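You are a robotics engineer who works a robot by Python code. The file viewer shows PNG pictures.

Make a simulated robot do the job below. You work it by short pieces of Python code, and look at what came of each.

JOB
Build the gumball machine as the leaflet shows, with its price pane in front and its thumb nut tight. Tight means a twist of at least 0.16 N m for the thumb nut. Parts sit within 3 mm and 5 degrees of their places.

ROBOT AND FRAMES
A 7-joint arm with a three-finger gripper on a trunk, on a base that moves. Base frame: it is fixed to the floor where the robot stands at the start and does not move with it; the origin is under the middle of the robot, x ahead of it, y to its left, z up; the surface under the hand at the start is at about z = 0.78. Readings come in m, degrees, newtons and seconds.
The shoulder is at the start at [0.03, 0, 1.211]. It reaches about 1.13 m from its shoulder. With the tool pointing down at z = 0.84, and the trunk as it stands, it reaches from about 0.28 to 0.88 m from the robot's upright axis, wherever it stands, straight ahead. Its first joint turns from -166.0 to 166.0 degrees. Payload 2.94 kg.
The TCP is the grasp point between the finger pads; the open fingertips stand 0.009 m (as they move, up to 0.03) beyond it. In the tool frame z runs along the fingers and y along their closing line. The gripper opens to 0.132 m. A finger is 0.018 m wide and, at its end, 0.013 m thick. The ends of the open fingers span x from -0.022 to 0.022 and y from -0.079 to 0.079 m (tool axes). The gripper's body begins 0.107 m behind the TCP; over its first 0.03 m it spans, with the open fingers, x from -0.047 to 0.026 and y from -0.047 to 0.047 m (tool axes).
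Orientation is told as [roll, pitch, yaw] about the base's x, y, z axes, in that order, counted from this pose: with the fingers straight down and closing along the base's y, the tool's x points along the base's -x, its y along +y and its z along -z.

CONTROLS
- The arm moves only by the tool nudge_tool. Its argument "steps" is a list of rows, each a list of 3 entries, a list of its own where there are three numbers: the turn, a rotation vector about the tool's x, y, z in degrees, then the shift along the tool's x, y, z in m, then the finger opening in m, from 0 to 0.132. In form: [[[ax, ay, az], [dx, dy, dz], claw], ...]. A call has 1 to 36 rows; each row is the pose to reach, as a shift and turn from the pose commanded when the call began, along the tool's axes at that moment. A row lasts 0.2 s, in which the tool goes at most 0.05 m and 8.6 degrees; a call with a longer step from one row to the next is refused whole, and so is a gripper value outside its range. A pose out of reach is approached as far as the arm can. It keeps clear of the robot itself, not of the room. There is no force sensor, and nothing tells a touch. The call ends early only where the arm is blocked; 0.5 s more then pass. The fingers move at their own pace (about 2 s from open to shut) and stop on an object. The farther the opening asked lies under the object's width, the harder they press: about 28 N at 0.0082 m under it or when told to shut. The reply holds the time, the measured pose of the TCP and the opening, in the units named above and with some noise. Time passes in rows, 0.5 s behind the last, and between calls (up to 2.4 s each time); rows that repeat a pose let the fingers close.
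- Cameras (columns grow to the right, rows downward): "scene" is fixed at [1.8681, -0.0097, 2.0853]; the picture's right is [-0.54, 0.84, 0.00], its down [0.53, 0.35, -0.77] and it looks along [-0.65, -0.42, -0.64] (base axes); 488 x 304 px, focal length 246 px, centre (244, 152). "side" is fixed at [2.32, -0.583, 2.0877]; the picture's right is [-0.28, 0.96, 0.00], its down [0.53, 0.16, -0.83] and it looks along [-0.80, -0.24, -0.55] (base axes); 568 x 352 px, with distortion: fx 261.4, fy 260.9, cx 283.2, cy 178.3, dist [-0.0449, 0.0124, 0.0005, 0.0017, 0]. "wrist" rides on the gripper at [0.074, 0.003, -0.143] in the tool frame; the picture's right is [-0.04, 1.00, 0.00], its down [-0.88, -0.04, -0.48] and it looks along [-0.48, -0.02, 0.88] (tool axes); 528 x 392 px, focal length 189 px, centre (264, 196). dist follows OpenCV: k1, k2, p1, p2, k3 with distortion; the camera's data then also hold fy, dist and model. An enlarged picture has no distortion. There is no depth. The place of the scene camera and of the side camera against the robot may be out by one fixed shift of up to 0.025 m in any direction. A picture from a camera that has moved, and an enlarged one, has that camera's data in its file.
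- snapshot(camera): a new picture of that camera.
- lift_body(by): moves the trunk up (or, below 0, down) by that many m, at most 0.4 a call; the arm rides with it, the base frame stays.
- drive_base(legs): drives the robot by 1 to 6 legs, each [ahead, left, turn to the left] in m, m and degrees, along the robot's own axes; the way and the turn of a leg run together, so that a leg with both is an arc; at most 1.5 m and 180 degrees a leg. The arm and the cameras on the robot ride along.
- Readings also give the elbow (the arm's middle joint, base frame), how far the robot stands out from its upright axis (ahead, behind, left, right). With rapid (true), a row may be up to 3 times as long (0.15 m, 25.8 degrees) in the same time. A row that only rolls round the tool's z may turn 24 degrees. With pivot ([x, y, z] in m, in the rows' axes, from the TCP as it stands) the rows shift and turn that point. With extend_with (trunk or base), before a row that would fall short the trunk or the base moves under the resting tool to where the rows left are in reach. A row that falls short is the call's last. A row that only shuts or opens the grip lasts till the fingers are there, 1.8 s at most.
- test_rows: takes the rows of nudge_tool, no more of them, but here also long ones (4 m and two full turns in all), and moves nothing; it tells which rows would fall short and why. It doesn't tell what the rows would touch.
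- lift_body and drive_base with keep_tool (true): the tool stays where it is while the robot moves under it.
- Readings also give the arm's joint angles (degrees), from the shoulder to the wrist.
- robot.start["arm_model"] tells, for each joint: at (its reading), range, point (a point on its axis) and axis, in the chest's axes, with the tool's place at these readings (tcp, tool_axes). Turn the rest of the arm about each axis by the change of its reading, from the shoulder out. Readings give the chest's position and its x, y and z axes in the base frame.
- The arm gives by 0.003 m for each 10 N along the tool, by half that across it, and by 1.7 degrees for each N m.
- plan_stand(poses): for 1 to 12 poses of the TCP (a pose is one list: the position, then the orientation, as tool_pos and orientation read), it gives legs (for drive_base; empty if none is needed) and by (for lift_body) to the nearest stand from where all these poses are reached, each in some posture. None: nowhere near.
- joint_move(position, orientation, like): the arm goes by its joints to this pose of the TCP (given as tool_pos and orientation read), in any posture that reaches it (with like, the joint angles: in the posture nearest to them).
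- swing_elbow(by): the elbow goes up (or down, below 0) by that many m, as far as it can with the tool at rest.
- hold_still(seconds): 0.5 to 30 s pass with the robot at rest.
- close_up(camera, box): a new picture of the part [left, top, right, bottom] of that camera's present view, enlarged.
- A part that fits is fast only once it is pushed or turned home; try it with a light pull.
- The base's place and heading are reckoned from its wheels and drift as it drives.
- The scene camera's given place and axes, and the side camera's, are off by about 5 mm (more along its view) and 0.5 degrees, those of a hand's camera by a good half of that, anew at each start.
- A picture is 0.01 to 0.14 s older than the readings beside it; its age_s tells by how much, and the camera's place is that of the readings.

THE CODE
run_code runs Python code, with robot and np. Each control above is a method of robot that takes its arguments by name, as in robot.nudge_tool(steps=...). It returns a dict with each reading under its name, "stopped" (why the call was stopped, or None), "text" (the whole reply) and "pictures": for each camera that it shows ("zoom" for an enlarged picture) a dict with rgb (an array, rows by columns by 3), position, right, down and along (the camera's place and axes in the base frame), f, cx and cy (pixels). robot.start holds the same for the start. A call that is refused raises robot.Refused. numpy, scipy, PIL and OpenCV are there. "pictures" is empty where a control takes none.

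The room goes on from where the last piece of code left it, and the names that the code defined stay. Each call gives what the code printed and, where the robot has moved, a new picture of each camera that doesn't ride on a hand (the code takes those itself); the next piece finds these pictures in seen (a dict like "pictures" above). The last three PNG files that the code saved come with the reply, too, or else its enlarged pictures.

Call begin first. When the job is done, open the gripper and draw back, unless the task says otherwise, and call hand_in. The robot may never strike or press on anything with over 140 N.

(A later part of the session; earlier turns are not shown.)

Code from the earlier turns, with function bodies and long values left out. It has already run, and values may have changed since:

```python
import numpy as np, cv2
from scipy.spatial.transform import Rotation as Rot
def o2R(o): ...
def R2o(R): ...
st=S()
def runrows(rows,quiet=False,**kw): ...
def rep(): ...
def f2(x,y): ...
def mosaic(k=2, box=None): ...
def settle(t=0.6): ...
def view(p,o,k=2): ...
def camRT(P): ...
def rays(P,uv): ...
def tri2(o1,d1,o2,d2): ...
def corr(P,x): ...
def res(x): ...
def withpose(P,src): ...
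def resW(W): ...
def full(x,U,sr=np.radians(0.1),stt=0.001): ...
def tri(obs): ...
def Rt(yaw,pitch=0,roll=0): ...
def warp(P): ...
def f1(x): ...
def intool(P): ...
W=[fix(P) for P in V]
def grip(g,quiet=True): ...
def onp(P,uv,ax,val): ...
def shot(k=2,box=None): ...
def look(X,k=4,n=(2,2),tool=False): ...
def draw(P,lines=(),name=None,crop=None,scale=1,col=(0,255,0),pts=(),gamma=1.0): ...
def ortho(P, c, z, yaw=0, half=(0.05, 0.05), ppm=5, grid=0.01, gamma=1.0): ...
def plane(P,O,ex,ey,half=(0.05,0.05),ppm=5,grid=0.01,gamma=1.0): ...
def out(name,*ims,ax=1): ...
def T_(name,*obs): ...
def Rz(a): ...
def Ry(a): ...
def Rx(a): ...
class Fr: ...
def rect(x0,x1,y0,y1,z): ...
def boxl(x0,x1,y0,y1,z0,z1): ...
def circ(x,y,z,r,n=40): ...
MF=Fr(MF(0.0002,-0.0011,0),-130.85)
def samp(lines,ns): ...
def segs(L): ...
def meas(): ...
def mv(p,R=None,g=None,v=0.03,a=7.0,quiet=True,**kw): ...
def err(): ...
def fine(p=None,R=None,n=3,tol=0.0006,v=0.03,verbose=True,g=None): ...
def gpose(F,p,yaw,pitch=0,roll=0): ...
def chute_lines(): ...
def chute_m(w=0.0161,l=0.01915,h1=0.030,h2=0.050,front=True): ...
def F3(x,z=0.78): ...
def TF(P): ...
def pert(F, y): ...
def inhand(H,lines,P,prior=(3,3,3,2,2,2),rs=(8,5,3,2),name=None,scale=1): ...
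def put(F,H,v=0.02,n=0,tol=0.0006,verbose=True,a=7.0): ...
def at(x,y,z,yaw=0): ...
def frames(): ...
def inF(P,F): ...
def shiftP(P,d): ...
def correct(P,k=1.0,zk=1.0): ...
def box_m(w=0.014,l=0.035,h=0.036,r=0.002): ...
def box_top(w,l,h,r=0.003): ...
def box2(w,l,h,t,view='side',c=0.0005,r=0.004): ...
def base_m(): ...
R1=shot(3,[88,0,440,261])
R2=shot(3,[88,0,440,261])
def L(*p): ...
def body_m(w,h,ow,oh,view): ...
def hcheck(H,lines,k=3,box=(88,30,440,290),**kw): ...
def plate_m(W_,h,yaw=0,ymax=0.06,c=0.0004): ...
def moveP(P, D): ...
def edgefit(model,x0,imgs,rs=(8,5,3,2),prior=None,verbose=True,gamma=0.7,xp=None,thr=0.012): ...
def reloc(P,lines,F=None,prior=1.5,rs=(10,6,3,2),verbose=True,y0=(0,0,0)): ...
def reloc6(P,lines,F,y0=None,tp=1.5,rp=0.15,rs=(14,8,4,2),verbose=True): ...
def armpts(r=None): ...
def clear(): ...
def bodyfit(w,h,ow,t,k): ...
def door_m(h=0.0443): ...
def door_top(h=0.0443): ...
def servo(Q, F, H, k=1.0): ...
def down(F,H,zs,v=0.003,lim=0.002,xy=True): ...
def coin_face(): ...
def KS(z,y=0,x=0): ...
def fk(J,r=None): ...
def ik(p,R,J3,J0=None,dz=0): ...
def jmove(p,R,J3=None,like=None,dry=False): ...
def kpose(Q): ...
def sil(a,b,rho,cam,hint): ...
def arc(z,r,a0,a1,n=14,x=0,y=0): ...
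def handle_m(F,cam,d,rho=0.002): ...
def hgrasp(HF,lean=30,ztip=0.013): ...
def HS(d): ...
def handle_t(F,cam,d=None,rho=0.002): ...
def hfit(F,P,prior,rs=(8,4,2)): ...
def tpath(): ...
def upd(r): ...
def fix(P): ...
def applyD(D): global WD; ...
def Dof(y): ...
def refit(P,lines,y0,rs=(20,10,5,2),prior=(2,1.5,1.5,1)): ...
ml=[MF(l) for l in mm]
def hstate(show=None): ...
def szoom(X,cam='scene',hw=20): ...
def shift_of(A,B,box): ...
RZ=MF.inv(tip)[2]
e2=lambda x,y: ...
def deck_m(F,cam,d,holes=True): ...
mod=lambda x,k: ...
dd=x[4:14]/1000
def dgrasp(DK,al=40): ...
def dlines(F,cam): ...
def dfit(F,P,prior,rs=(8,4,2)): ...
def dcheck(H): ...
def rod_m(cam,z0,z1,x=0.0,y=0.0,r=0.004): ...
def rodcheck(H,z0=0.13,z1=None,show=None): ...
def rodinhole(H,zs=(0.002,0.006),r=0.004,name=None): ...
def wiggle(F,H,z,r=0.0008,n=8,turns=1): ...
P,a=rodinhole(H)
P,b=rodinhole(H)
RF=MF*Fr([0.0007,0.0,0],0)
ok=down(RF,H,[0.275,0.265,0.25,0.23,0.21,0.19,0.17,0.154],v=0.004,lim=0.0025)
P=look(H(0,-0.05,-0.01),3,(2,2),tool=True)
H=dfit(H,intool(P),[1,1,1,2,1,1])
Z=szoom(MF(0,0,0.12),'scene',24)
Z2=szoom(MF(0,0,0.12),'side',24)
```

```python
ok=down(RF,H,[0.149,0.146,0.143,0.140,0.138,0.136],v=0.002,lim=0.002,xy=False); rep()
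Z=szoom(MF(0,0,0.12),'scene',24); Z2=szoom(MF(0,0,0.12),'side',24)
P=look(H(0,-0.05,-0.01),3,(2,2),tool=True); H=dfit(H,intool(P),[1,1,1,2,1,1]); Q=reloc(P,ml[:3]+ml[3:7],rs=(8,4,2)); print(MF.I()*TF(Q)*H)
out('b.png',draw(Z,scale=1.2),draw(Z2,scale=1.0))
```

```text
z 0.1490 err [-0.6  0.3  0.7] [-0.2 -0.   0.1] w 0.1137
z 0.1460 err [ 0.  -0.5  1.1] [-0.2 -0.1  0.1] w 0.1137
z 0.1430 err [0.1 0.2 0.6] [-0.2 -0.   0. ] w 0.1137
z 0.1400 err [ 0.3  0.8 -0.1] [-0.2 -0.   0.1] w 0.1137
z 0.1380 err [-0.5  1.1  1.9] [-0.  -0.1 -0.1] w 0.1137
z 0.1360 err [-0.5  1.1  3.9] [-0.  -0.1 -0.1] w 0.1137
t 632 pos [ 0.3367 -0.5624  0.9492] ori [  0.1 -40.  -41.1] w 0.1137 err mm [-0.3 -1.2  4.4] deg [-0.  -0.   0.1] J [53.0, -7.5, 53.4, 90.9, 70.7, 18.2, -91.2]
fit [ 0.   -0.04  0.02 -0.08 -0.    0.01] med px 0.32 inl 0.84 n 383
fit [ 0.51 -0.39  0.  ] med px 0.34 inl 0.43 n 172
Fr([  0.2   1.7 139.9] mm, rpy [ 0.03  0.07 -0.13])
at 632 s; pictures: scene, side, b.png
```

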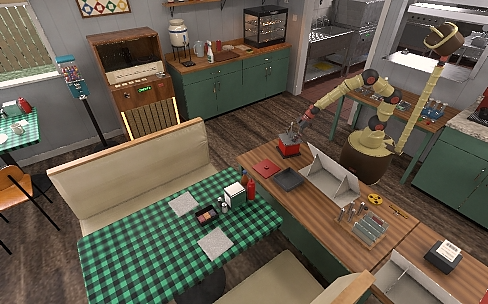

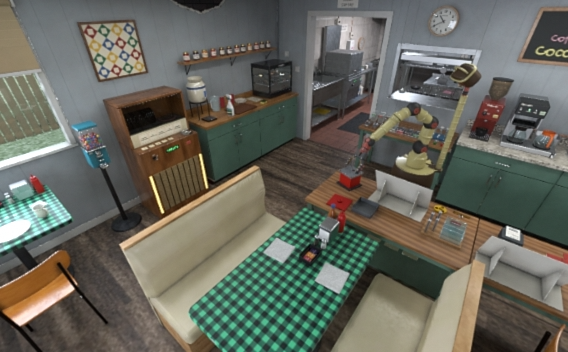

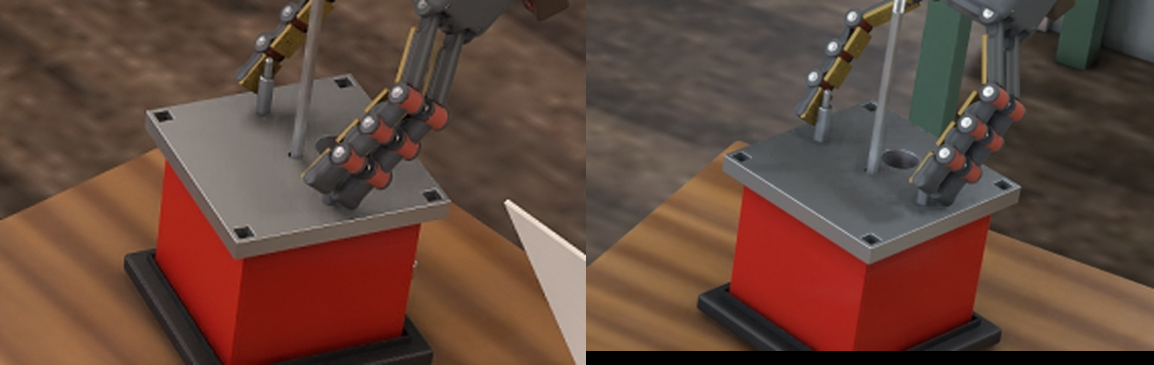

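```python
put(RF*Fr([0,0,0.1395],0),H,v=0.002); grip(0.132)
mv(st.tp-st.tR[:,2]*0.05+[0,0,0.02],v=0.01); mv(MF(0,-0.12,0.28),MF.R@o2R([0,-10,90]),v=0.012,a=4); settle(); rep()
PA=look(MF(0,0,0.14),4,(2,2))
DI=dfit(at(0.0005,0.0005,0.140),PA,[2,2,1,.2,.2,1]); print(MF.I()*DI)
a1=draw(PA,deck_m(DI,PA['position'],dd)+rod_m(PA['position'],0.14,0.29),crop=(200,50,860,650))
mv(MF(0.09,-0.09,0.28),MF.R@o2R([0,-10,135]),v=0.02,a=6); mv(MF(0.12,0,0.28),MF.R@o2R([0,-10,180]),v=0.02,a=6); settle(); rep()
PB=look(MF(0,0,0.14),4,(2,2))
def dm2(F,cam): return deck_m(F,cam,dd)
y=edgefit(lambda y,k:deck_m(pert(DI,y),[PA,PB][k]['position'],dd),np.zeros(6),[PA,PB],rs=(6,3,2),prior=[2,2,2,.3,.3,1]); DI=pert(DI,y); print(MF.I()*DI)
for P_ in (PA,PB):
    Q=reloc(P_,deck_m(DI,P_['position'],dd),rs=(4,2)); 
    zr_=[DI(sil([0,0,0.005],[0,0,0.06],0.004,DI.inv(Q['position']),np.cross([0,0,t],DI.inv(Q['position'])))) for t in (-1,1)]
    yy=edgefit(lambda y,k:[l+DI.R@[y[0]/1000,y[1]/1000,0] for l in zr_],[0,0],[Q],rs=(5,2),prior=[2,2])
out('a.png',a1,draw(PB,deck_m(DI,PB['position'],dd)+rod_m(PB['position'],0.14,0.29),crop=(200,50,860,650)))
```

```text
t 640 pos [ 0.2489 -0.4835  1.0605] ori [  0.1 -10.  -41.1] w 0.1320 err mm [0.9 0.1 0.6] deg [0.  0.1 0. ] J [52.4, -1.3, 20.3, 103.4, 6.0, 48.7, -30.3]
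fit [-0.55 -0.16 -0.79  0.03  0.04  0.13] med px 0.24 inl 0.98 n 330
Fr([ -0.1   0.3 139.2] mm, rpy [0.03 0.04 0.13])
t 646 pos [ 0.2603 -0.6548  1.058 ] ori [ -0.2 -10.2  48.9] w 0.1320 err mm [ 0.  -2.  -1.9] deg [-0.  -0.1 -0. ] J [58.5, 31.3, 11.6, 65.3, 8.9, 77.0, -125.1]
fit [ 0.04 -0.4   0.31 -0.18 -0.12  0.  ] med px 0.42 inl 0.88 n 618
Fr([ -0.   -0.1 139.5] mm, rpy [-0.15 -0.08  0.13])
fit [-0.21  0.12  0.15] med px 0.25 inl 0.95 n 330
fit [0.46 0.21] med px 0.29 inl 1.00 n 28
fit [-0.07 -0.46  0.7 ] med px 0.26 inl 0.93 n 288
fit [-0.15 -0.15] med px 0.26 inl 0.96 n 28
at 646 s; pictures: scene, side, a.png
```

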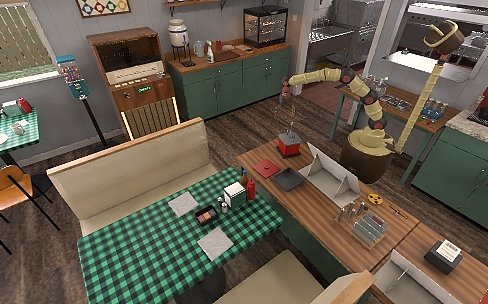

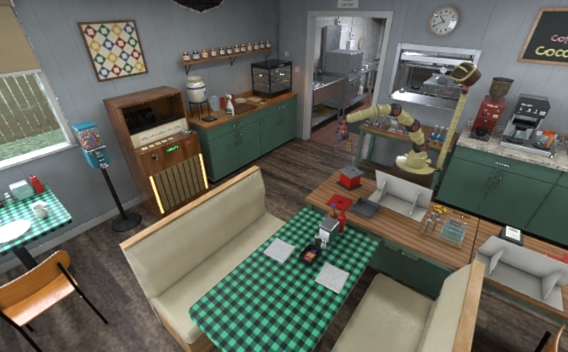

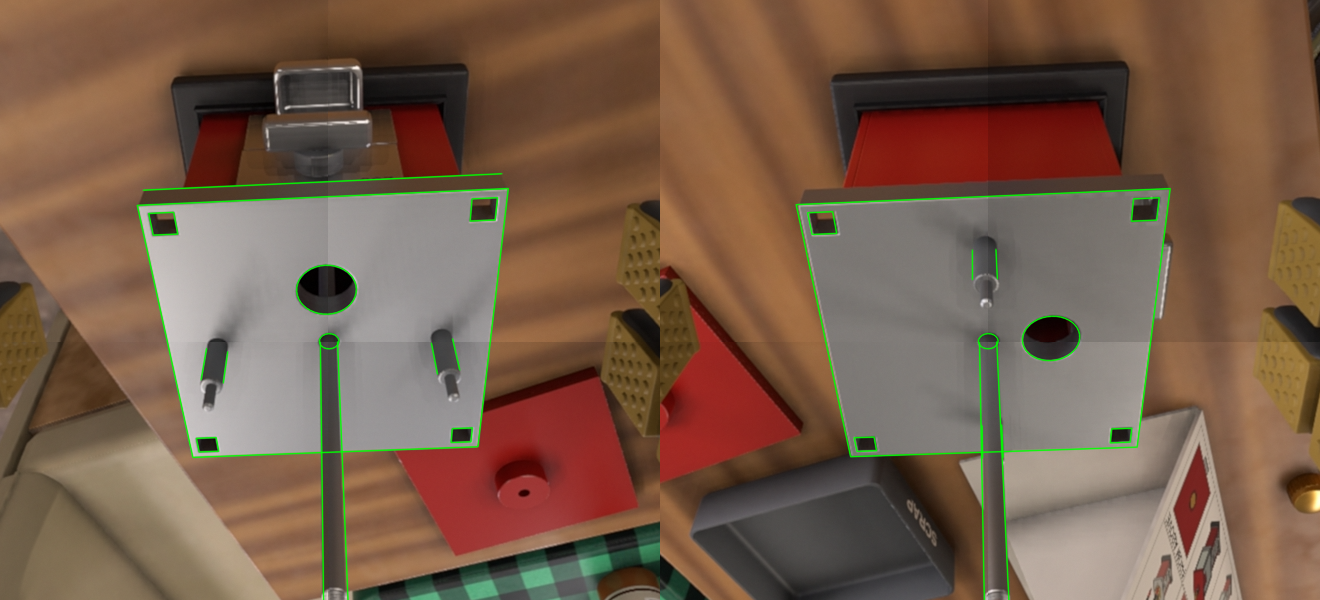

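```python
DI=at(0,-0.0001,0.1395,0.13)
wp=tri([(R1,(262,467)),(R2,(527,686))]); bp=tri([(R1,(494,370)),(R2,(452,512))]); wa=tri([(W[1],(607,375)),(W[2],(507,327)),(R2,(660,655))]); print(wp,bp,wa)
mv(MF(0.12,-0.05,0.38),MF.R@o2R([0,0,150]),v=0.03,a=6)
r=robot.lift_body(by=0.12,keep_tool=True); upd(r)
st.off[:]=0; st.roff[:]=0
mv([0.32,-0.35,1.16],[0,0,-10],v=0.04); mv([0.47,0.15,1.13],[0,0,-25],v=0.04); mv([0.49,0.20,0.93],v=0.03); settle(); rep(); clear()
WA=look(wp[0],6,(1,1)); BA=look(bp[0],6,(2,1))
mv([0.53,0.29,0.92],[0,0,-100],v=0.02); settle(); rep()
WB=look(wp[0],6,(1,1)); BB=look(bp[0],6,(1,2))
out('a.png',draw(WA,scale=1.2),draw(WB,scale=1.2)); out('b.png',draw(BA,crop=(200,0,900,392)),draw(BB,crop=(100,50,428,750)))
```

```text
(array([0.5034, 0.149 , 0.8077]), [0.7, 0.5]) (array([0.5211, 0.2974, 0.7876]), [0.8, 0.6]) (array([0.6073, 0.1146, 0.7893]), [0.9, 1.0, 1.6])
t 658 pos [0.4912 0.1991 0.9299] ori [  0.    0.  -24.8] w 0.1320 err mm [ 1.2 -0.9 -0.1] deg [0.  0.  0.2] J [-39.3, 15.2, 34.5, 100.1, 0.0, 30.0, 48.8]
arm axis clearance: rod 0.652 leaflet 0.274 elbow [0.269 0.105 1.534] wrist [0.49  0.202 1.197] chest z 1.2054
t 662 pos [0.5291 0.2896 0.9192] ori [  0.   -0.3 -99.7] w 0.1320 err mm [-0.9 -0.4 -0.8] deg [-0.3  0.1  0.3] J [-46.0, 24.5, 31.3, 88.5, -0.4, 35.3, 130.8]
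at 662 s; pictures: scene, side, a.png, b.png
```

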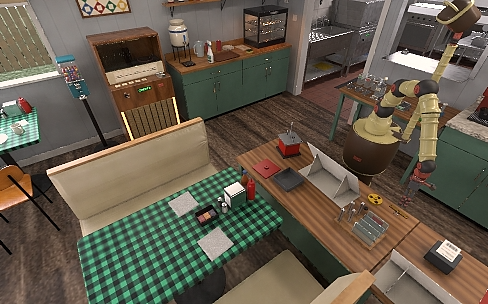

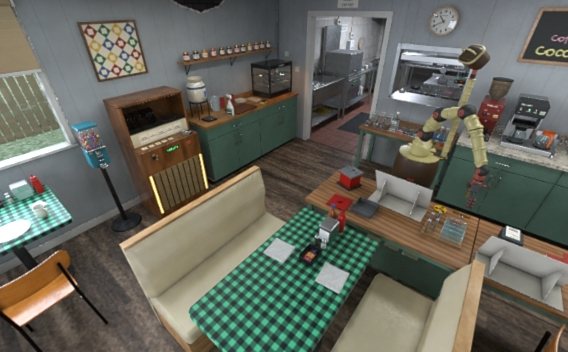

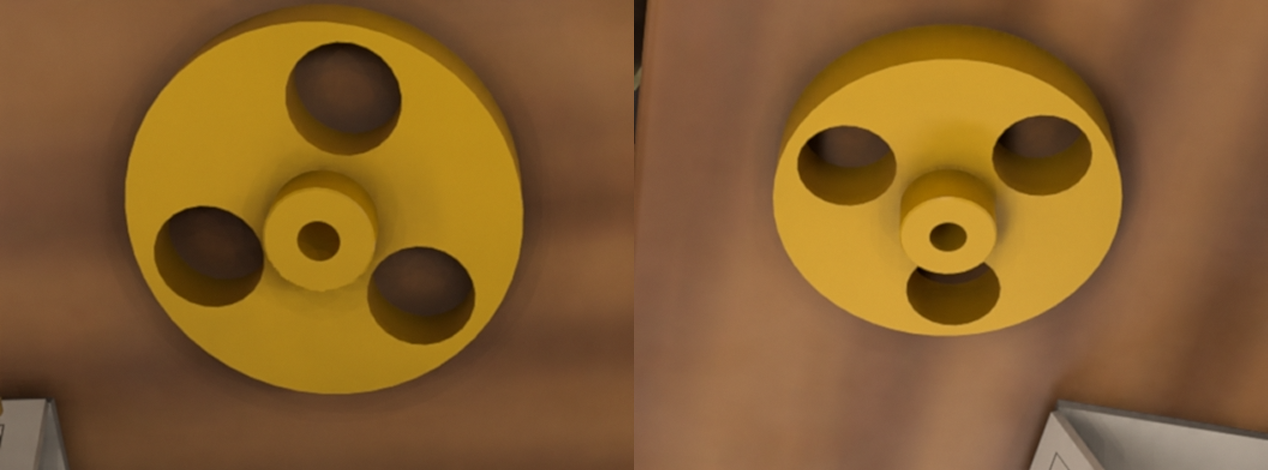

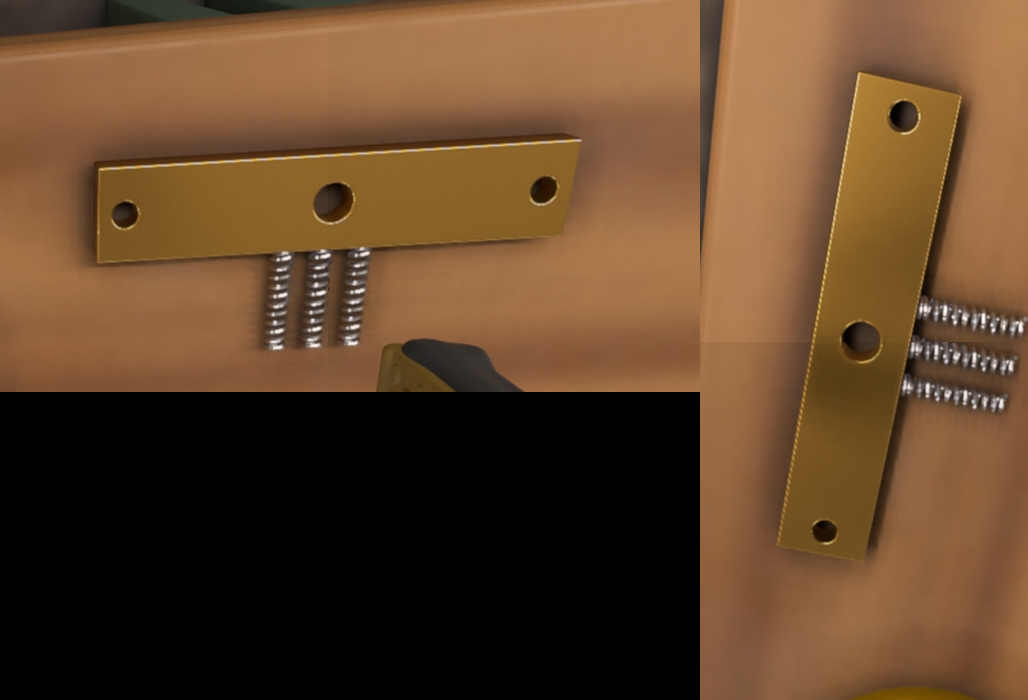

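```python
s=1.2
c=T_('hub',WA,(318/s,241/s),WB,((948-634)/s,237/s))
ps=[T_('pk',WA,(a[0]/s,a[1]/s),WB,((b[0]-634)/s,b[1]/s)) for a,b in [((344,98),(846,165)),((421,295),(1042,155)),((209,256),(953,289))]]
ang=[np.degrees(np.arctan2(*(p-c)[[1,0]])) for p in ps]; print(ang,[np.linalg.norm((p-c)[:2]) for p in ps])
# wheel frame: a pocket on -Y
def wheel_m(F,cam,d,outer=True):
    R_,h,pr,pk,hr,hh,cr=d; o=[circ(0,0,hh,cr,24),circ(0,0,hh,hr)]+[circ(pr*np.cos(a),pr*np.sin(a),h,pk) for a in np.radians([-90,30,150])]
    if outer: o.append(circ(0,0,h,R_,80))
    return [F(l) for l in o]
mod=lambda x,k:wheel_m(F3(x[:3])*Fr([0,0,0],0),None,x[3:10]/1000) if k==0 else wheel_m(Fr(F3(x[:3]).p+np.r_[x[10:13]]/1000,x[2]),None,x[3:10]/1000)
x=edgefit(mod,[c[0]*1000,c[1]*1000,ang[0]+90,44,(ps[0][2]-0.78)*1000,29,12,12,(c[2]-0.78)*1000,4.7,0,0,0],[WA,WB],rs=(8,4,2),prior=[2,2,3,2,2,2,2,2,2,1,.5,.5,.5])
WF=F3(x[:3]); wd=x[3:10]/1000
a1=np.hstack([draw(WA,mod(x,0)),draw(WB,mod(x,1))])
X=np.array([tri([(BA,np.array(a)+[200,0]),(BB,np.array(b)+[100-700,50])])[0] for a,b in [((99,169),(777,545)),((581,140),(859,73)),((563,235),(962,96)),((97,263),(864,562)),((334,202),(861,341)),((125,214),(824,531)),((544,190),(904,116)),((313,347),(1014,366))]])
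ax=X[1]+X[2]-X[0]-X[3]; BF=Fr([X[4][0],X[4][1],0.78],np.degrees(np.arctan2(ax[1],ax[0]))); print(BF); print((BF.inv(X)*1000).round(1))
def bar_m(F,d):
    l,w,h,px,pr,cr=d; return [F(q) for q in segs(rect(-l,l,-w,w,h))+[circ(0,0,h,cr,24),circ(px,0,h,pr,20),circ(-px,0,h,pr,20)]]
mod=lambda x,k:bar_m(Fr(F3(x[:3]).p+k*np.r_[x[9:12]]/1000,x[2]),x[3:9]/1000)
x=edgefit(mod,[BF.p[0]*1000,BF.p[1]*1000,np.degrees(np.arctan2(ax[1],ax[0])),59,12,(X[4][2]-.78)*1000,52.3,3.3,4.8,0,0,0],[BA,BB],rs=(5,3,2),prior=[2,2,2,2,2,2,1,1,1,.5,.5,.5]); BF=F3(x[:3]); brd=x[3:9]/1000
out('a.png',a1,draw(BA,mod(x,0),crop=(250,100,850,360)),ax=0)
```

```text
hub [503.4 148.5 806.8] [1.3, 1.1]
pk [481.3 166.4 794.7] [1.1, 0.9]
pk [529.5 158.8 794.3] [1.0, 0.9]
pk [499.1 120.7 794.4] [1.0, 0.9]
[np.float64(140.99098717380377), np.float64(21.51497218393532), np.float64(-98.81398194390862)] [np.float64(0.028465166978718304), np.float64(0.028120336088633218), np.float64(0.028095141332168866)]
fit [503.66 148.44 231.37  44.2   15.16  28.09  12.32  12.    26.84   4.53
  -0.43   0.33  -0.27] med px 0.18 inl 0.94 n 516
Fr([521.4 298.  780. ] mm, rpy [ 0.    0.   66.26])
[[-59.   11.8   8. ]
 [ 58.6  11.5   8.6]
 [ 58.8 -11.8   8.8]
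 [-59.3 -12.    7.8]
 [  0.    0.    8.2]
 [-52.4   0.2   8. ]
 [ 52.   -0.1   8.4]
 [  0.2 -39.6   3.3]]
fit [521.57 297.58  66.19  59.09  11.95   8.34  52.18   3.18   4.82  -0.44
   0.35  -0.26] med px 0.21 inl 0.97 n 345
at 662 s; pictures: a.png
```

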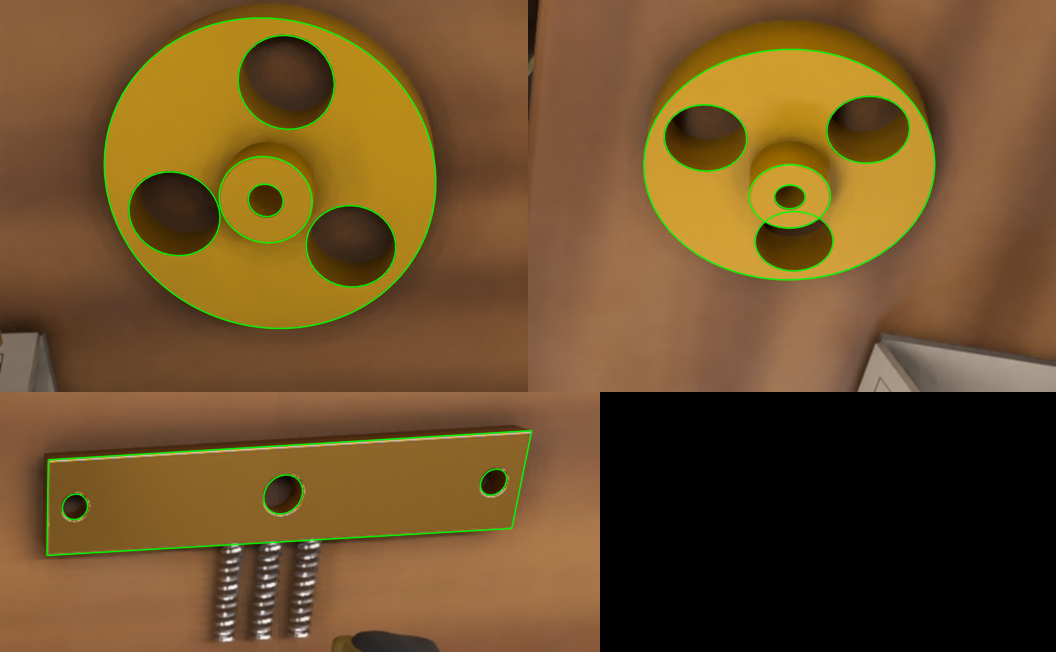

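```python
def wgrasp(WF,al=17,zt=0.0083):
    a=np.radians(al); tip=np.array([0.001,0,zt]); tcp=tip+0.0248*np.array([-np.sin(a),0,np.cos(a)]); return gpose(WF,tcp,180,al)
gp,gR=wgrasp(WF); print(R2o(gR))
mv([0.50,0.19,0.93],[0,0,-20],v=0.025,g=0.106); mv([0.505,0.16,0.92],[0,0,51],v=0.025)
fine(gp+[0,0,0.035],gR,v=0.015,a=4,n=1) if False else (mv(gp+[0,0,0.035],gR,v=0.015,a=4),fine(n=1))
def wfit(F,P,prior,rs=(10,5,2),outer=True):
    y=edgefit(lambda y,k:wheel_m(pert(F,y),None,wd,outer),np.zeros(6),[P],rs=rs,prior=prior); return pert(F,y)
P=look(WF(0,0,0.02),5,(1,1)); WF2=wfit(WF,P,[2,2,1,.1,.1,1]); gp,gR=wgrasp(WF2); servo(P,WF,H,0.7)
if st.q>0.5:
    mv(gp+[0,0,0.005],gR,v=0.007); fine(gp,gR,v=0.003,n=1,tol=0.0008)
    P=look(WF(0,0,0.02),4,(1,1)); WF3=wfit(WF2,P,[2,2,1,.1,.1,1]); H0=TF(P).I()*WF3; print(H0,Fr(gp,gR).I()*WF2)
    grip(0.075,False); mv(st.tp+[0,0,0.02],v=0.005)
    P=look(H0(0,0,0.02),4,(1,1),tool=True); H=wfit(H0,intool(P),[1,1,1,2,2,2]); print(H)
    draw(intool(P),wheel_m(H,None,wd),'a.png',scale=1.4)
```

```text
[ 0.     17.     51.3688]
  e [ 0.5 -0.4 -0.8] [-0.08 -0.11 -0.04]
  e [-0.2 -0.1  1.2] [-0.07 -0.16  0.03]
fit [-1.29 -0.64  1.05 -0.   -0.    0.06] med px 0.18 inl 0.97 n 258
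  e [-1.2 -0.2 -0.8] [-0.1  -0.09 -0.06]
  e [ 1.2 -0.6  0.5] [ 0.32  0.24 -0.18]
fit [ 1.08  0.46  0.43 -0.01 -0.   -0.13] med px 0.21 inl 0.94 n 258
Fr([-2.1  0.6 33. ] mm, rpy [-179.61  -16.9    -0.05]) Fr([-3.4 -0.  32.4] mm, rpy [180. -17.  -0.])
t 676 pos [0.5097 0.1557 0.8132] ori [ 0.4 17.1 51.6] w 0.0872 err mm [ 0.9  0.3 -0.6] deg [-0.   0.1  0. ] J [-38.0, 35.3, 34.6, 84.4, -11.9, 41.1, -18.8]
fit [ 0.27  0.48 -0.54 -0.1   0.05 -0.27] med px 0.26 inl 0.89 n 258
Fr([-2.   0.2 33.6] mm, rpy [-179.79  -16.95    0.22])
at 677 s; pictures: scene, side, a.png
```

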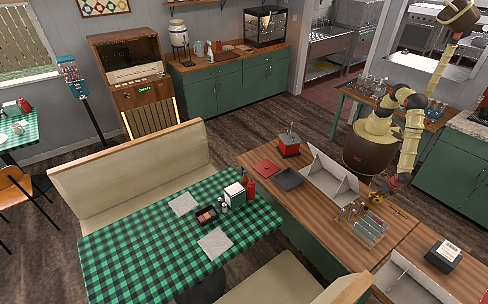

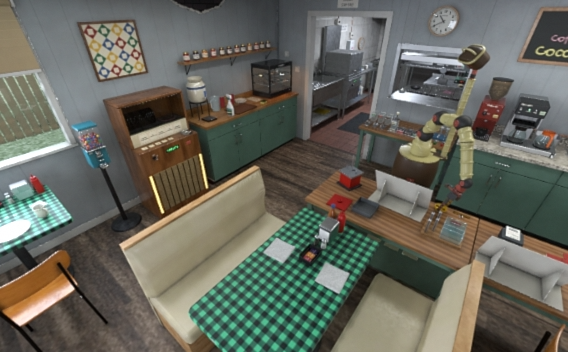

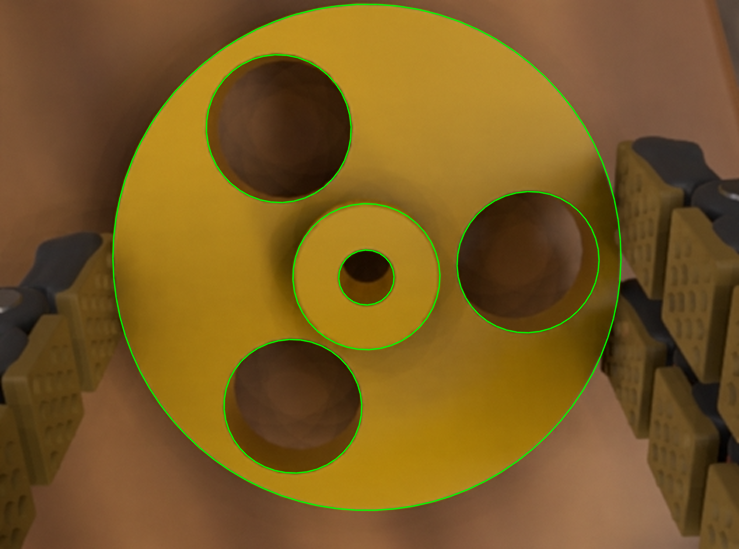

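```python
mv(st.tp+[-0.02,0,0.30],v=0.03)
put(Fr([0.44,-0.20,1.13],-129),H,v=0.035); put(at(0,0.028,RZ+0.04),H,v=0.03)
st.off[:]=0; st.roff[:]=0
put(at(0,0.028,RZ+0.012),H,v=0.01,n=1); rep()
P=shot(4,[132,60,396,256]); H=wfit(H,intool(P),[1,1,1,1,1,1],rs=(4,2))
dl=[DI(l) for l in segs(rect(-dd[0],dd[0],-dd[0],dd[0],0))]
P6=look(MF(0,0,RZ),6,(1,1))
out('a.png',draw(P,deck_m(DI,P['position'],dd)+[MF(circ(0,0,RZ,0.003))],crop=(200,150,850,700)),draw(P6,[MF(circ(0,0,RZ,0.003))],crop=(164,96,364,296),scale=2.7))
```

```text
e [ 0.8 -1.1 -0.6] [0.06 0.33 0.09]
  e [ 0.7 -0.3 -0.7] [-0.06 -0.28  0.03]
t 689 pos [ 0.3655 -0.5759  1.1203] ori [ 0.  16.8 49.3] w 0.0872 err mm [ 1.5 -1.6 -0.5] deg [0.  0.  0.1] J [37.7, 21.2, 19.6, 80.5, -19.7, 56.5, -91.6]
fit [-0.17 -0.02 -0.31 -0.21  0.37 -0.06] med px 0.51 inl 0.78 n 258
at 689 s; pictures: scene, side, a.png
```

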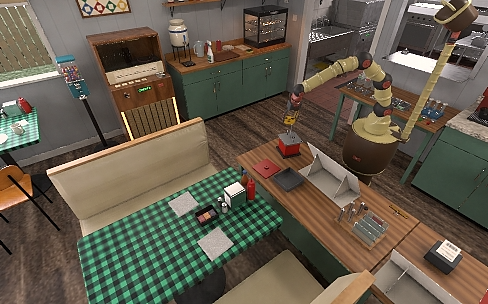

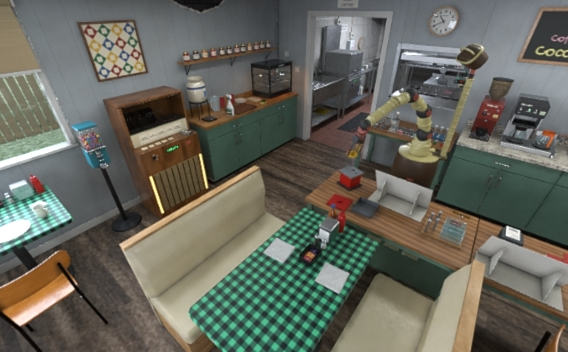

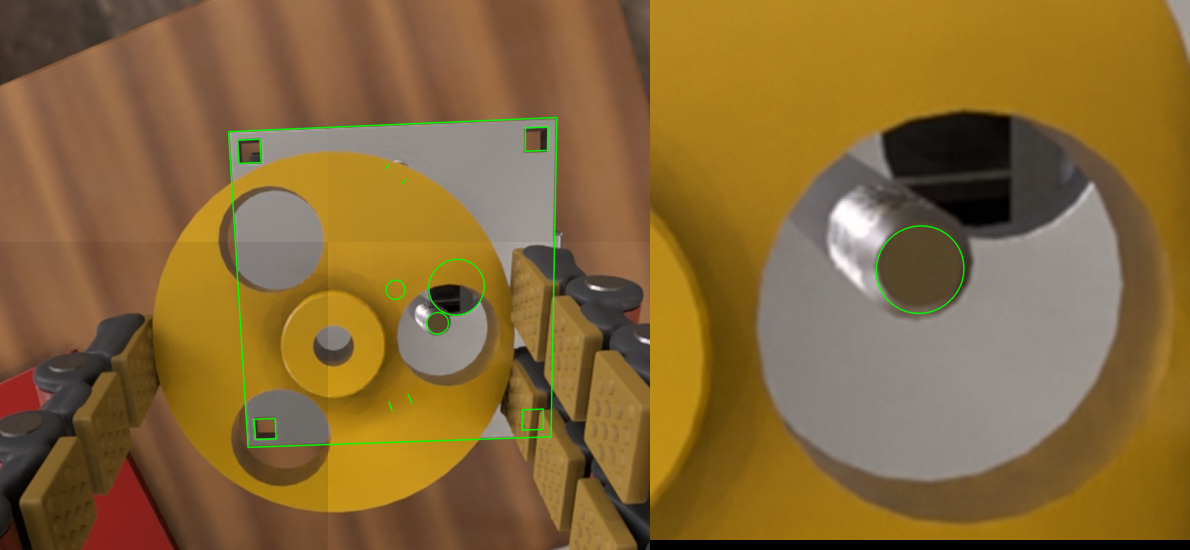

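```python
w_,hc,hh=dd[0],dd[1],dd[2]
dvis=[DI(l) for l in [L(w_,-w_,0,w_,w_,0),L(w_,-w_,0,0.03,-w_,0),L(w_,w_,0,0.05,w_,0)]+segs(rect(hc-hh,hc+hh,hc-hh,hc+hh,0))+segs(rect(hc-hh,hc+hh,-hc-hh,-hc+hh,0))]
def dstate(lines,X,k=4,n=(2,1),prior=1.0):
    P=look(X,k,n); Q=reloc(P,lines,rs=(6,3,2),prior=prior,verbose=False); kk=MF.I()*TF(Q)*H; print('inl %.2f'%st.q,kk,'reloc',((Q['Tp']-P['Tp'])@MF.R*1000).round(1)); return Q,kk
def servo_xy(F,z,lines,X,tol=0.0003,n=4,v=0.003,k=4,nn=(2,1)):
    for i in range(n):
        put(F*Fr([0,0,z],0),H,v=v); Q,kk=dstate(lines,X,k,nn); e=(F.I()*MF*kk).p
        if st.q<0.4: print('bad fit'); return Q,False
        if np.hypot(e[0],e[1])<tol: return Q,True
        servo(Q,F,H,0.6)
    return Q,False
put(at(0,0,RZ+0.012),H,v=0.008)
Q,ok=servo_xy(MF,RZ+0.004,dvis,DI(0.06,0,0))
P6=look(H(0,0,0.02),6,(1,1),tool=True); Qh=intool(P6)
out('a.png',plane(Qh,H(0,0,-0.004),H.R[:,0],H.R[:,1],(0.009,0.009),24,0.002,gamma=0.7),draw(Q,dvis,crop=(200,0,900,392)))
```

```text
inl 0.98 Fr([  0.8   1.4 301.1] mm, rpy [-0.03 -0.    0.07]) reloc [0.2 0.1 1. ]
inl 0.98 Fr([  0.7   0.1 300.2] mm, rpy [-0.08  0.1   0.  ]) reloc [0.5 0.9 0.8]
inl 0.98 Fr([ -0.7  -0.2 300.3] mm, rpy [ 0.37 -0.06 -0.03]) reloc [ 0.5 -0.   0.8]
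inl 0.97 Fr([ -0.5   0.3 300.4] mm, rpy [ 0.38 -0.03 -0.01]) reloc [-0.2 -0.5  0.7]
at 694 s; pictures: scene, side, a.png
```

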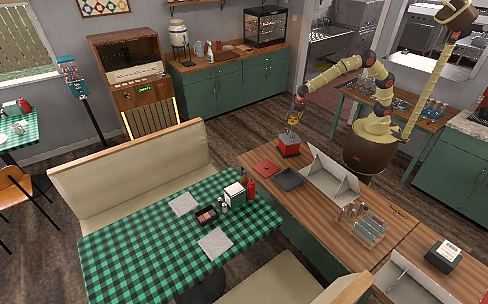

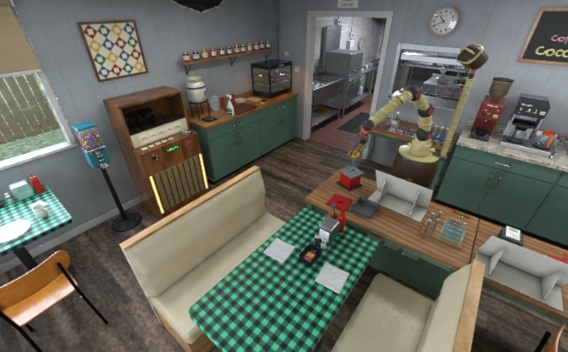

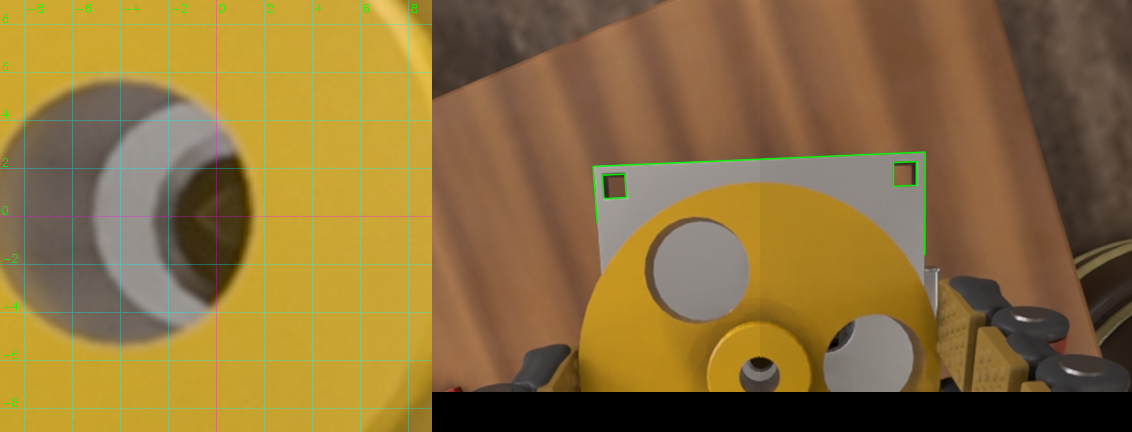

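```python
def bore(H,zt,k=6):
    P6=look(H(0,0,0.02),6,(1,1),tool=True); return plane(intool(P6),H(0,0,zt),H.R[:,0],H.R[:,1],(0.008,0.007),22,0.002,gamma=0.7)
st.off=st.off+MF.R@[0.0008,-0.0002,0]
put(at(0,0,RZ+0.001),H,v=0.002); a=bore(H,-0.002); dstate(dvis,DI(0.06,0,0))
ok=down(MF,H,[RZ-0.003,RZ-0.009,RZ-0.018],v=0.002,lim=0.0025,xy=False)
zz=(MF.I()*meas()*H).p[2]; b=bore(H,RZ-zz); dstate(dvis,DI(0.06,0,0))
out('a.png',a,b)
```

```text
inl 0.98 Fr([  0.8  -0.5 297. ] mm, rpy [-0.13  0.08 -0.03]) reloc [-0.6  0.5  0.3]
z 0.2925 err [ 0.8 -0.5 -0.4] [ 0.2 -0.  -0. ] w 0.0872
z 0.2865 err [ 0.9 -1.4 -0.9] [ 0.2 -0.  -0.1] w 0.0872
z 0.2775 err [ 0.7 -0.9 -2.4] [ 0.2  0.1 -0.1] w 0.0872
inl 0.90 Fr([  0.8  -0.7 276.5] mm, rpy [-0.2   0.13 -0.06]) reloc [0.2 0.3 1.4]
at 697 s; pictures: scene, side, a.png
```

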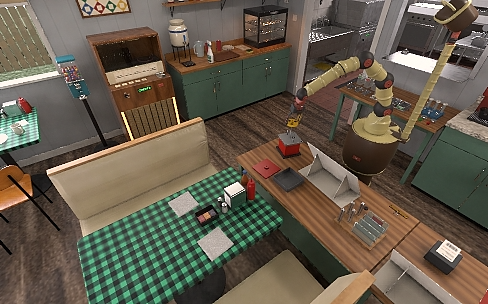

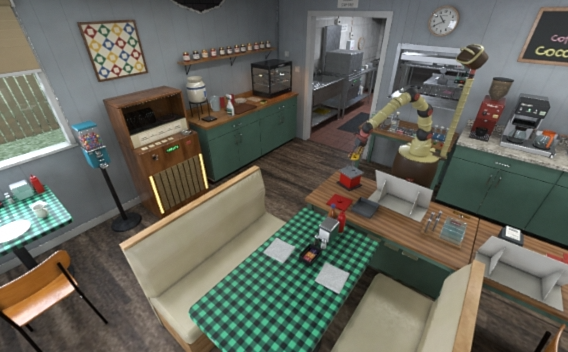

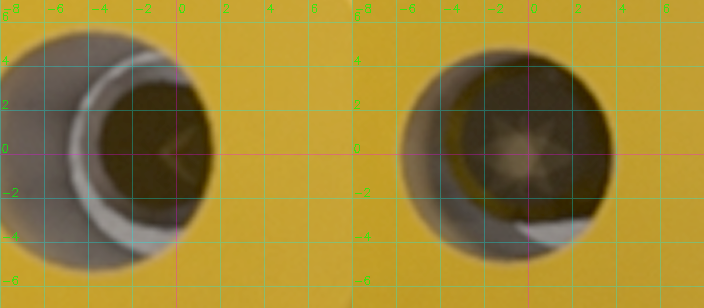

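```python
st.off=st.off+MF.R@[-0.0001,0.0007,0.001]
put(at(0,0,0.2765),H,v=0.002); a=bore(H,RZ-0.2765)
ok=down(MF,H,[0.273,0.270,0.267],v=0.0015,lim=0.0022,xy=False)
zz=(MF.I()*meas()*H).p[2]; b=bore(H,RZ-zz); dstate(dvis,DI(0.06,0,0))
out('a.png',a,b)
```

```text
z 0.2730 err [-0.5  0.5 -0.9] [ 0.2  0.1 -0. ] w 0.0872
z 0.2700 err [0.2 0.  0.3] [0.2 0.1 0. ] w 0.0872
z 0.2670 err [ 0.2 -0.4  1. ] [0.2 0.  0. ] w 0.0872
inl 0.95 Fr([  0.1  -0.7 268.7] mm, rpy [-0.13  0.1   0.02]) reloc [-0.  -0.2  0.6]
at 700 s; pictures: scene, side, a.png
```

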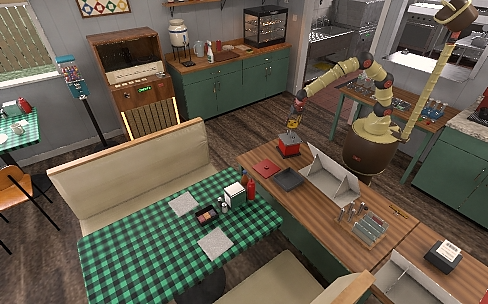

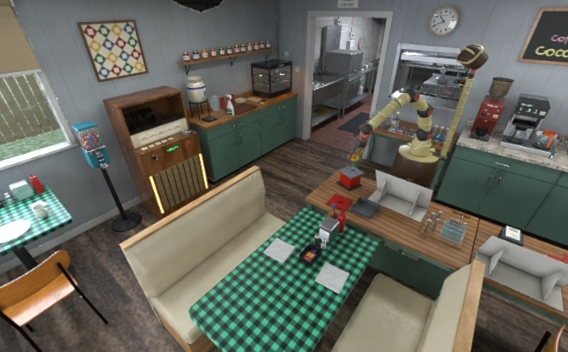

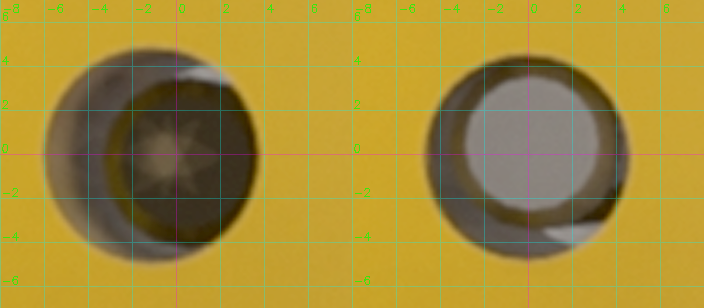

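```python
RF=MF*Fr([0.0002,-0.0001,0],0.13)
print('rod tip in tool at seat',((RF*Fr([0,0,0.1395],0))*H.I()).inv(MF(0,0,RZ)))
ok=down(RF,H,[0.255,0.235,0.215,0.195,0.175,0.160],v=0.004,lim=0.0028)
Z=szoom(MF(0,0,0.25),'scene',22); Z2=szoom(MF(0,0,0.25),'side',24)
P=shot(3,[176,60,352,190+66]); H2=wfit(H,intool(P),[1,1,1,1,1,1],rs=(4,2)); print(MF.I()*TF(P)*H2)
out('a.png',draw(Z,scale=1.2),draw(Z2,scale=1.0),draw(P,scale=0.5))
```

```text
rod tip in tool at seat [ 0.044   0.0002 -0.1152]
z 0.2550 err [-0.2 -0.7 -0.1] [ 0.2 -0.  -0.1] w 0.0872
z 0.2350 err [ 0.8 -0.7 -0.9] [ 0.2  0.1 -0.1] w 0.0872
z 0.2150 err [ 0.7 -0.7 -0.3] [ 0.2  0.1 -0.2] w 0.0872
z 0.1950 err [ 0.7  0.2 -0.8] [ 0.3  0.  -0.1] w 0.0872
z 0.1750 err [ 0.6 -0.5 -0. ] [ 0.2  0.  -0.1] w 0.0872
z 0.1600 err [-0.2 -0.1 -0.2] [ 0.2  0.  -0.2] w 0.0872
fit [-0.03 -0.06 -0.16 -0.05 -0.04 -0.03] med px 0.28 inl 0.86 n 258
Fr([ -0.1  -0.4 159.6] mm, rpy [-0.24  0.12 -0.11])
at 708 s; pictures: scene, side, a.png
```

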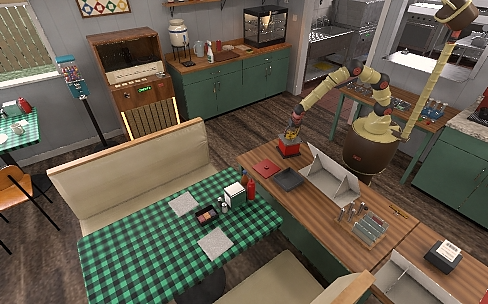

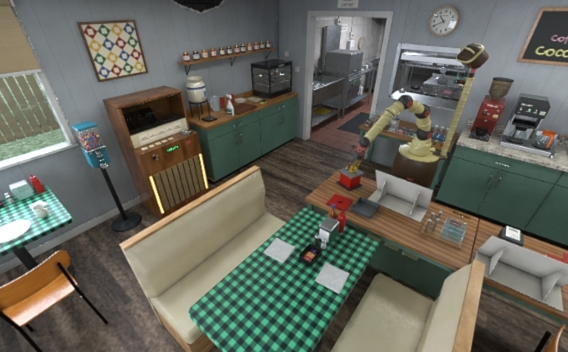

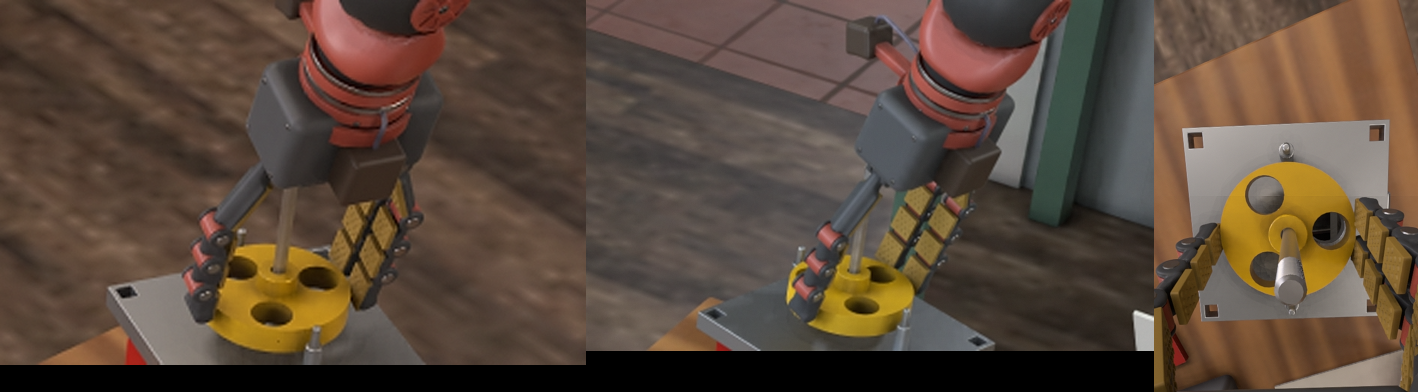

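```python
ok=down(RF,H,[0.148,0.142,0.1395,0.138],v=0.003,lim=0.0018,xy=False); print(MF.I()*meas()*H)
grip(0.104); mv(st.tp+[0,0,0.10],v=0.012); mv(st.tp+[0,0,0.06],v=0.02)
P=look(MF(0,0,0.15),4,(1,1)); Q=reloc(P,[DI(l) for l in segs(rect(-w_,w_,-w_,w_,0))],rs=(6,3,2)); WI=wfit(at(0,0,0.1395),Q,[1,1,2,.5,.5,3]); print(MF.I()*WI)
draw(Q,wheel_m(WI,None,wd),'a.png',scale=1.3)
```

```text
z 0.1480 err [0.5 0.9 0.5] [ 0.2  0.1 -0.2] w 0.0872
z 0.1420 err [ 0.   0.3 -0. ] [ 0.3  0.1 -0.2] w 0.0872
z 0.1395 err [0.3 0.2 0.2] [ 0.4  0.1 -0.2] w 0.0872
z 0.1380 err [0.2 0.2 1.7] [ 0.3  0.1 -0.2] w 0.0872
Fr([  0.4  -0.1 139.7] mm, rpy [-0.31  0.17 -0.12])
fit [ 0.62 -0.47  1.39] med px 0.20 inl 1.00 n 160
fit [ 0.31  0.65  1.58 -0.19  0.09 -0.09] med px 0.18 inl 0.94 n 258
Fr([  0.3   0.6 141.1] mm, rpy [-0.19  0.09 -0.09])
at 717 s; pictures: scene, side, a.png
```

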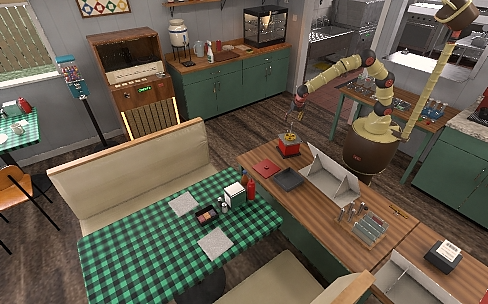

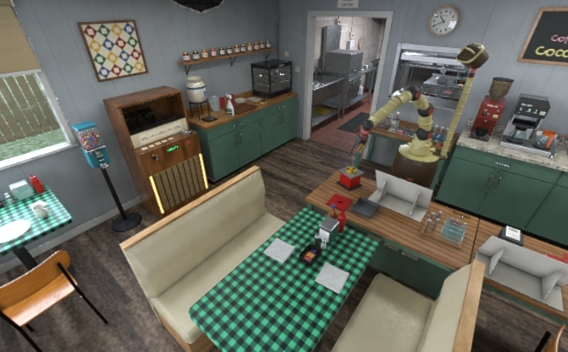

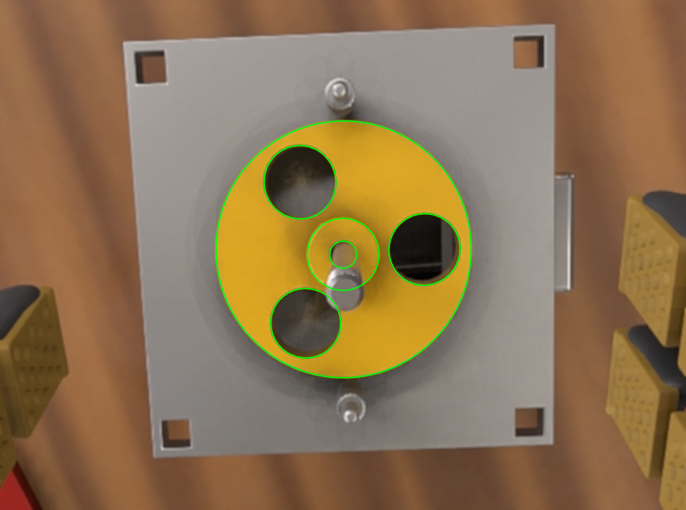

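```python
mv([0.40,-0.25,1.16],[0,0,55],v=0.04,g=0.046); mv([0.50,0.28,1.14],[0,0,66.2],v=0.04)
gp,gR=gpose(BF,[0.028,0,0.0318],0,0)
st.off[:]=0; st.roff[:]=0
mv(gp+[0,0,0.10],gR,v=0.035); fine(gp+[0,0,0.03],gR,v=0.015,n=1)
def bfit(F,P,prior,rs=(10,5,2),sub=None):
    def m(y,k):
        o=bar_m(pert(F,y),brd)
        return o if sub is None else [pert(F,y)(l) for l in sub]
    y=edgefit(m,np.zeros(6),[P],rs=rs,prior=prior); return pert(F,y)
l_,bw_,bh_=brd[:3]
bsub=[L(-l_,-bw_,bh_,-l_,bw_,bh_),L(-l_,-bw_,bh_,0.0,-bw_,bh_),L(-l_,bw_,bh_,0.0,bw_,bh_),circ(0,0,bh_,brd[5],24),circ(-brd[3],0,bh_,brd[4],20),circ(brd[3],0,bh_,brd[4],20),L(l_,-.008,bh_,l_,.008,bh_)]
P=look(BF(0,0,0.008),5,(1,2)); BF2=bfit(BF,P,[2,2,1,.1,.1,1],sub=bsub); gp,gR=gpose(BF2,[0.028,0,0.0318],0,0); servo(P,BF,H,0.7)
if st.q>0.5:
    mv(gp+[0,0,0.004],gR,v=0.007); fine(gp,gR,v=0.003,n=1,tol=0.0008)
    P=look(BF(0,0,0.008),5,(1,2)); BF3=bfit(BF2,P,[2,2,1,.1,.1,1],sub=bsub); H0=TF(P).I()*BF3; print(H0,Fr(gp,gR).I()*BF2)
    grip(0.012,False); mv(st.tp+[0,0,0.02],v=0.005)
    P=look(H0(0,0,0.008),5,(1,2),tool=True); H=bfit(H0,intool(P),[1,1,1,2,2,2],sub=bsub); print(H)
    draw(intool(P),[H(l) for l in bsub],'a.png',crop=(60,0,468,740))
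```

```text
e [ 1.1 -0.4  0.1] [ 0.02 -0.05  0.03]
  e [-0.3 -1.4 -0.2] [-0.04 -0.04 -0.07]
fit [-0.07  0.13  0.07  0.   -0.   -0.03] med px 0.26 inl 0.99 n 172
  e [ 0.4  0.4 -1.2] [-0.06 -0.09  0.04]
  e [-0.4  0.3  0.4] [-0.04 -0.09  0.03]
fit [ 0.41 -0.26  0.26  0.   -0.02  0.06] med px 0.37 inl 0.96 n 178
Fr([27.7 -0.7 31.9] mm, rpy [-179.9     0.02  179.97]) Fr([28.   0.  31.8] mm, rpy [180.   0. 180.])
t 734 pos [0.5327 0.3238 0.8126] ori [ 0.   0.1 66.1] w 0.0241 err mm [ 1.2 -0.3 -0.5] deg [-0.2 -0.1  0. ] J [-48.6, 37.1, 33.8, 80.0, -0.1, 28.8, -32.7]
fit [-0.15  0.23 -0.35 -0.34 -0.44  0.05] med px 0.38 inl 0.89 n 178
Fr([27.9 -0.5 32.3] mm, rpy [179.75   0.46 179.91])
at 735 s; pictures: scene, side, a.png
```

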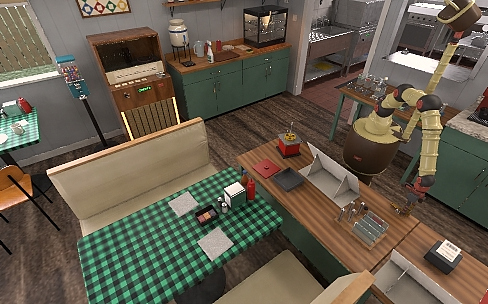

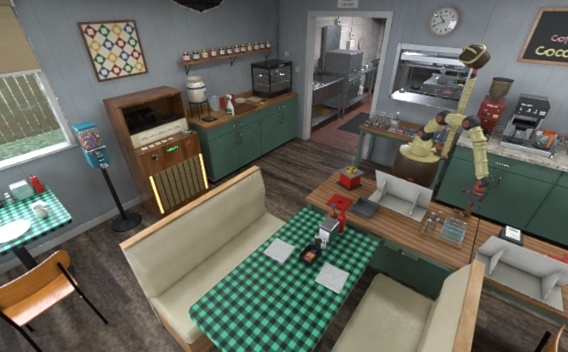

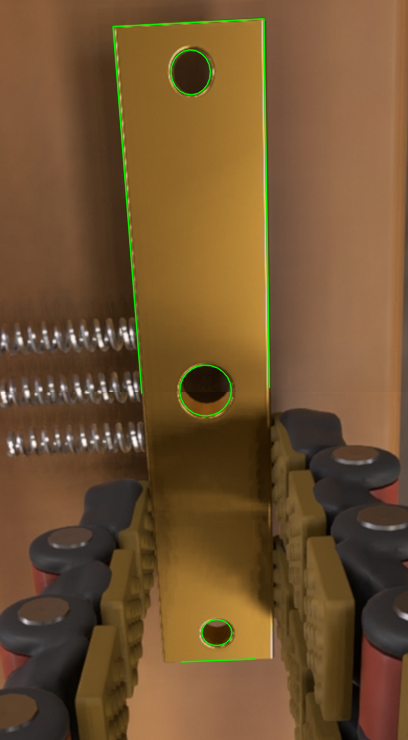

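```python
mv(st.tp+[-0.02,-0.02,0.31],v=0.03)
put(Fr([0.46,-0.05,1.13],-25),H,v=0.035); put(Fr([0.38,-0.40,1.13],-100),H,v=0.035); put(at(0,0,RZ+0.04),H,v=0.03)
st.off[:]=0; st.roff[:]=0
put(at(0,0,RZ+0.015),H,v=0.01,n=1); rep()
P=look(H(0,0,0.008),5,(1,2),tool=True); H=bfit(H,intool(P),[1,1,1,1,1,1],rs=(4,2),sub=bsub)
def hole(sx,sy): return segs(rect(sx*hc-hh,sx*hc+hh,sy*hc-hh,sy*hc+hh,0))
dvis2=[DI(l) for l in [L(-w_,-w_,0,-w_,-0.03,0),L(-w_,w_,0,-w_,0.03,0),L(-w_,-w_,0,0.0,-w_,0),L(-w_,w_,0,0.0,w_,0)]+hole(-1,1)+hole(-1,-1)]
RF=MF*Fr([0.0003,0.0,0],0.13)
Q,ok=servo_xy(RF,RZ+0.004,dvis2,DI(-0.04,0,0),tol=0.0004,n=3)
a=bore(H,-0.004)
out('a.png',a,draw(Q,dvis2,crop=(200,0,900,392)))
```

```text
e [ 1.9 -0.5  1.1] [-0.16  0.31  0.12]
  e [ 0.5  0.2 -0. ] [ 0.18 -0.1   0.16]
t 749 pos [ 0.3207 -0.5855  1.1222] ori [   0.2    0.7 -130.9] w 0.0241 err mm [ 2.5 -1.6  0.7] deg [0.  0.2 0.2] J [48.4, 21.0, 20.6, 77.9, 0.9, 60.2, 66.7]
fit [-0.11  0.11 -0.03 -0.03 -0.37  0.04] med px 0.55 inl 0.69 n 178
inl 0.95 Fr([  0.5  -0.2 301.1] mm, rpy [0.05 0.26 0.15]) reloc [-0.1  0.1  1.1]
at 750 s; pictures: scene, side, a.png
```

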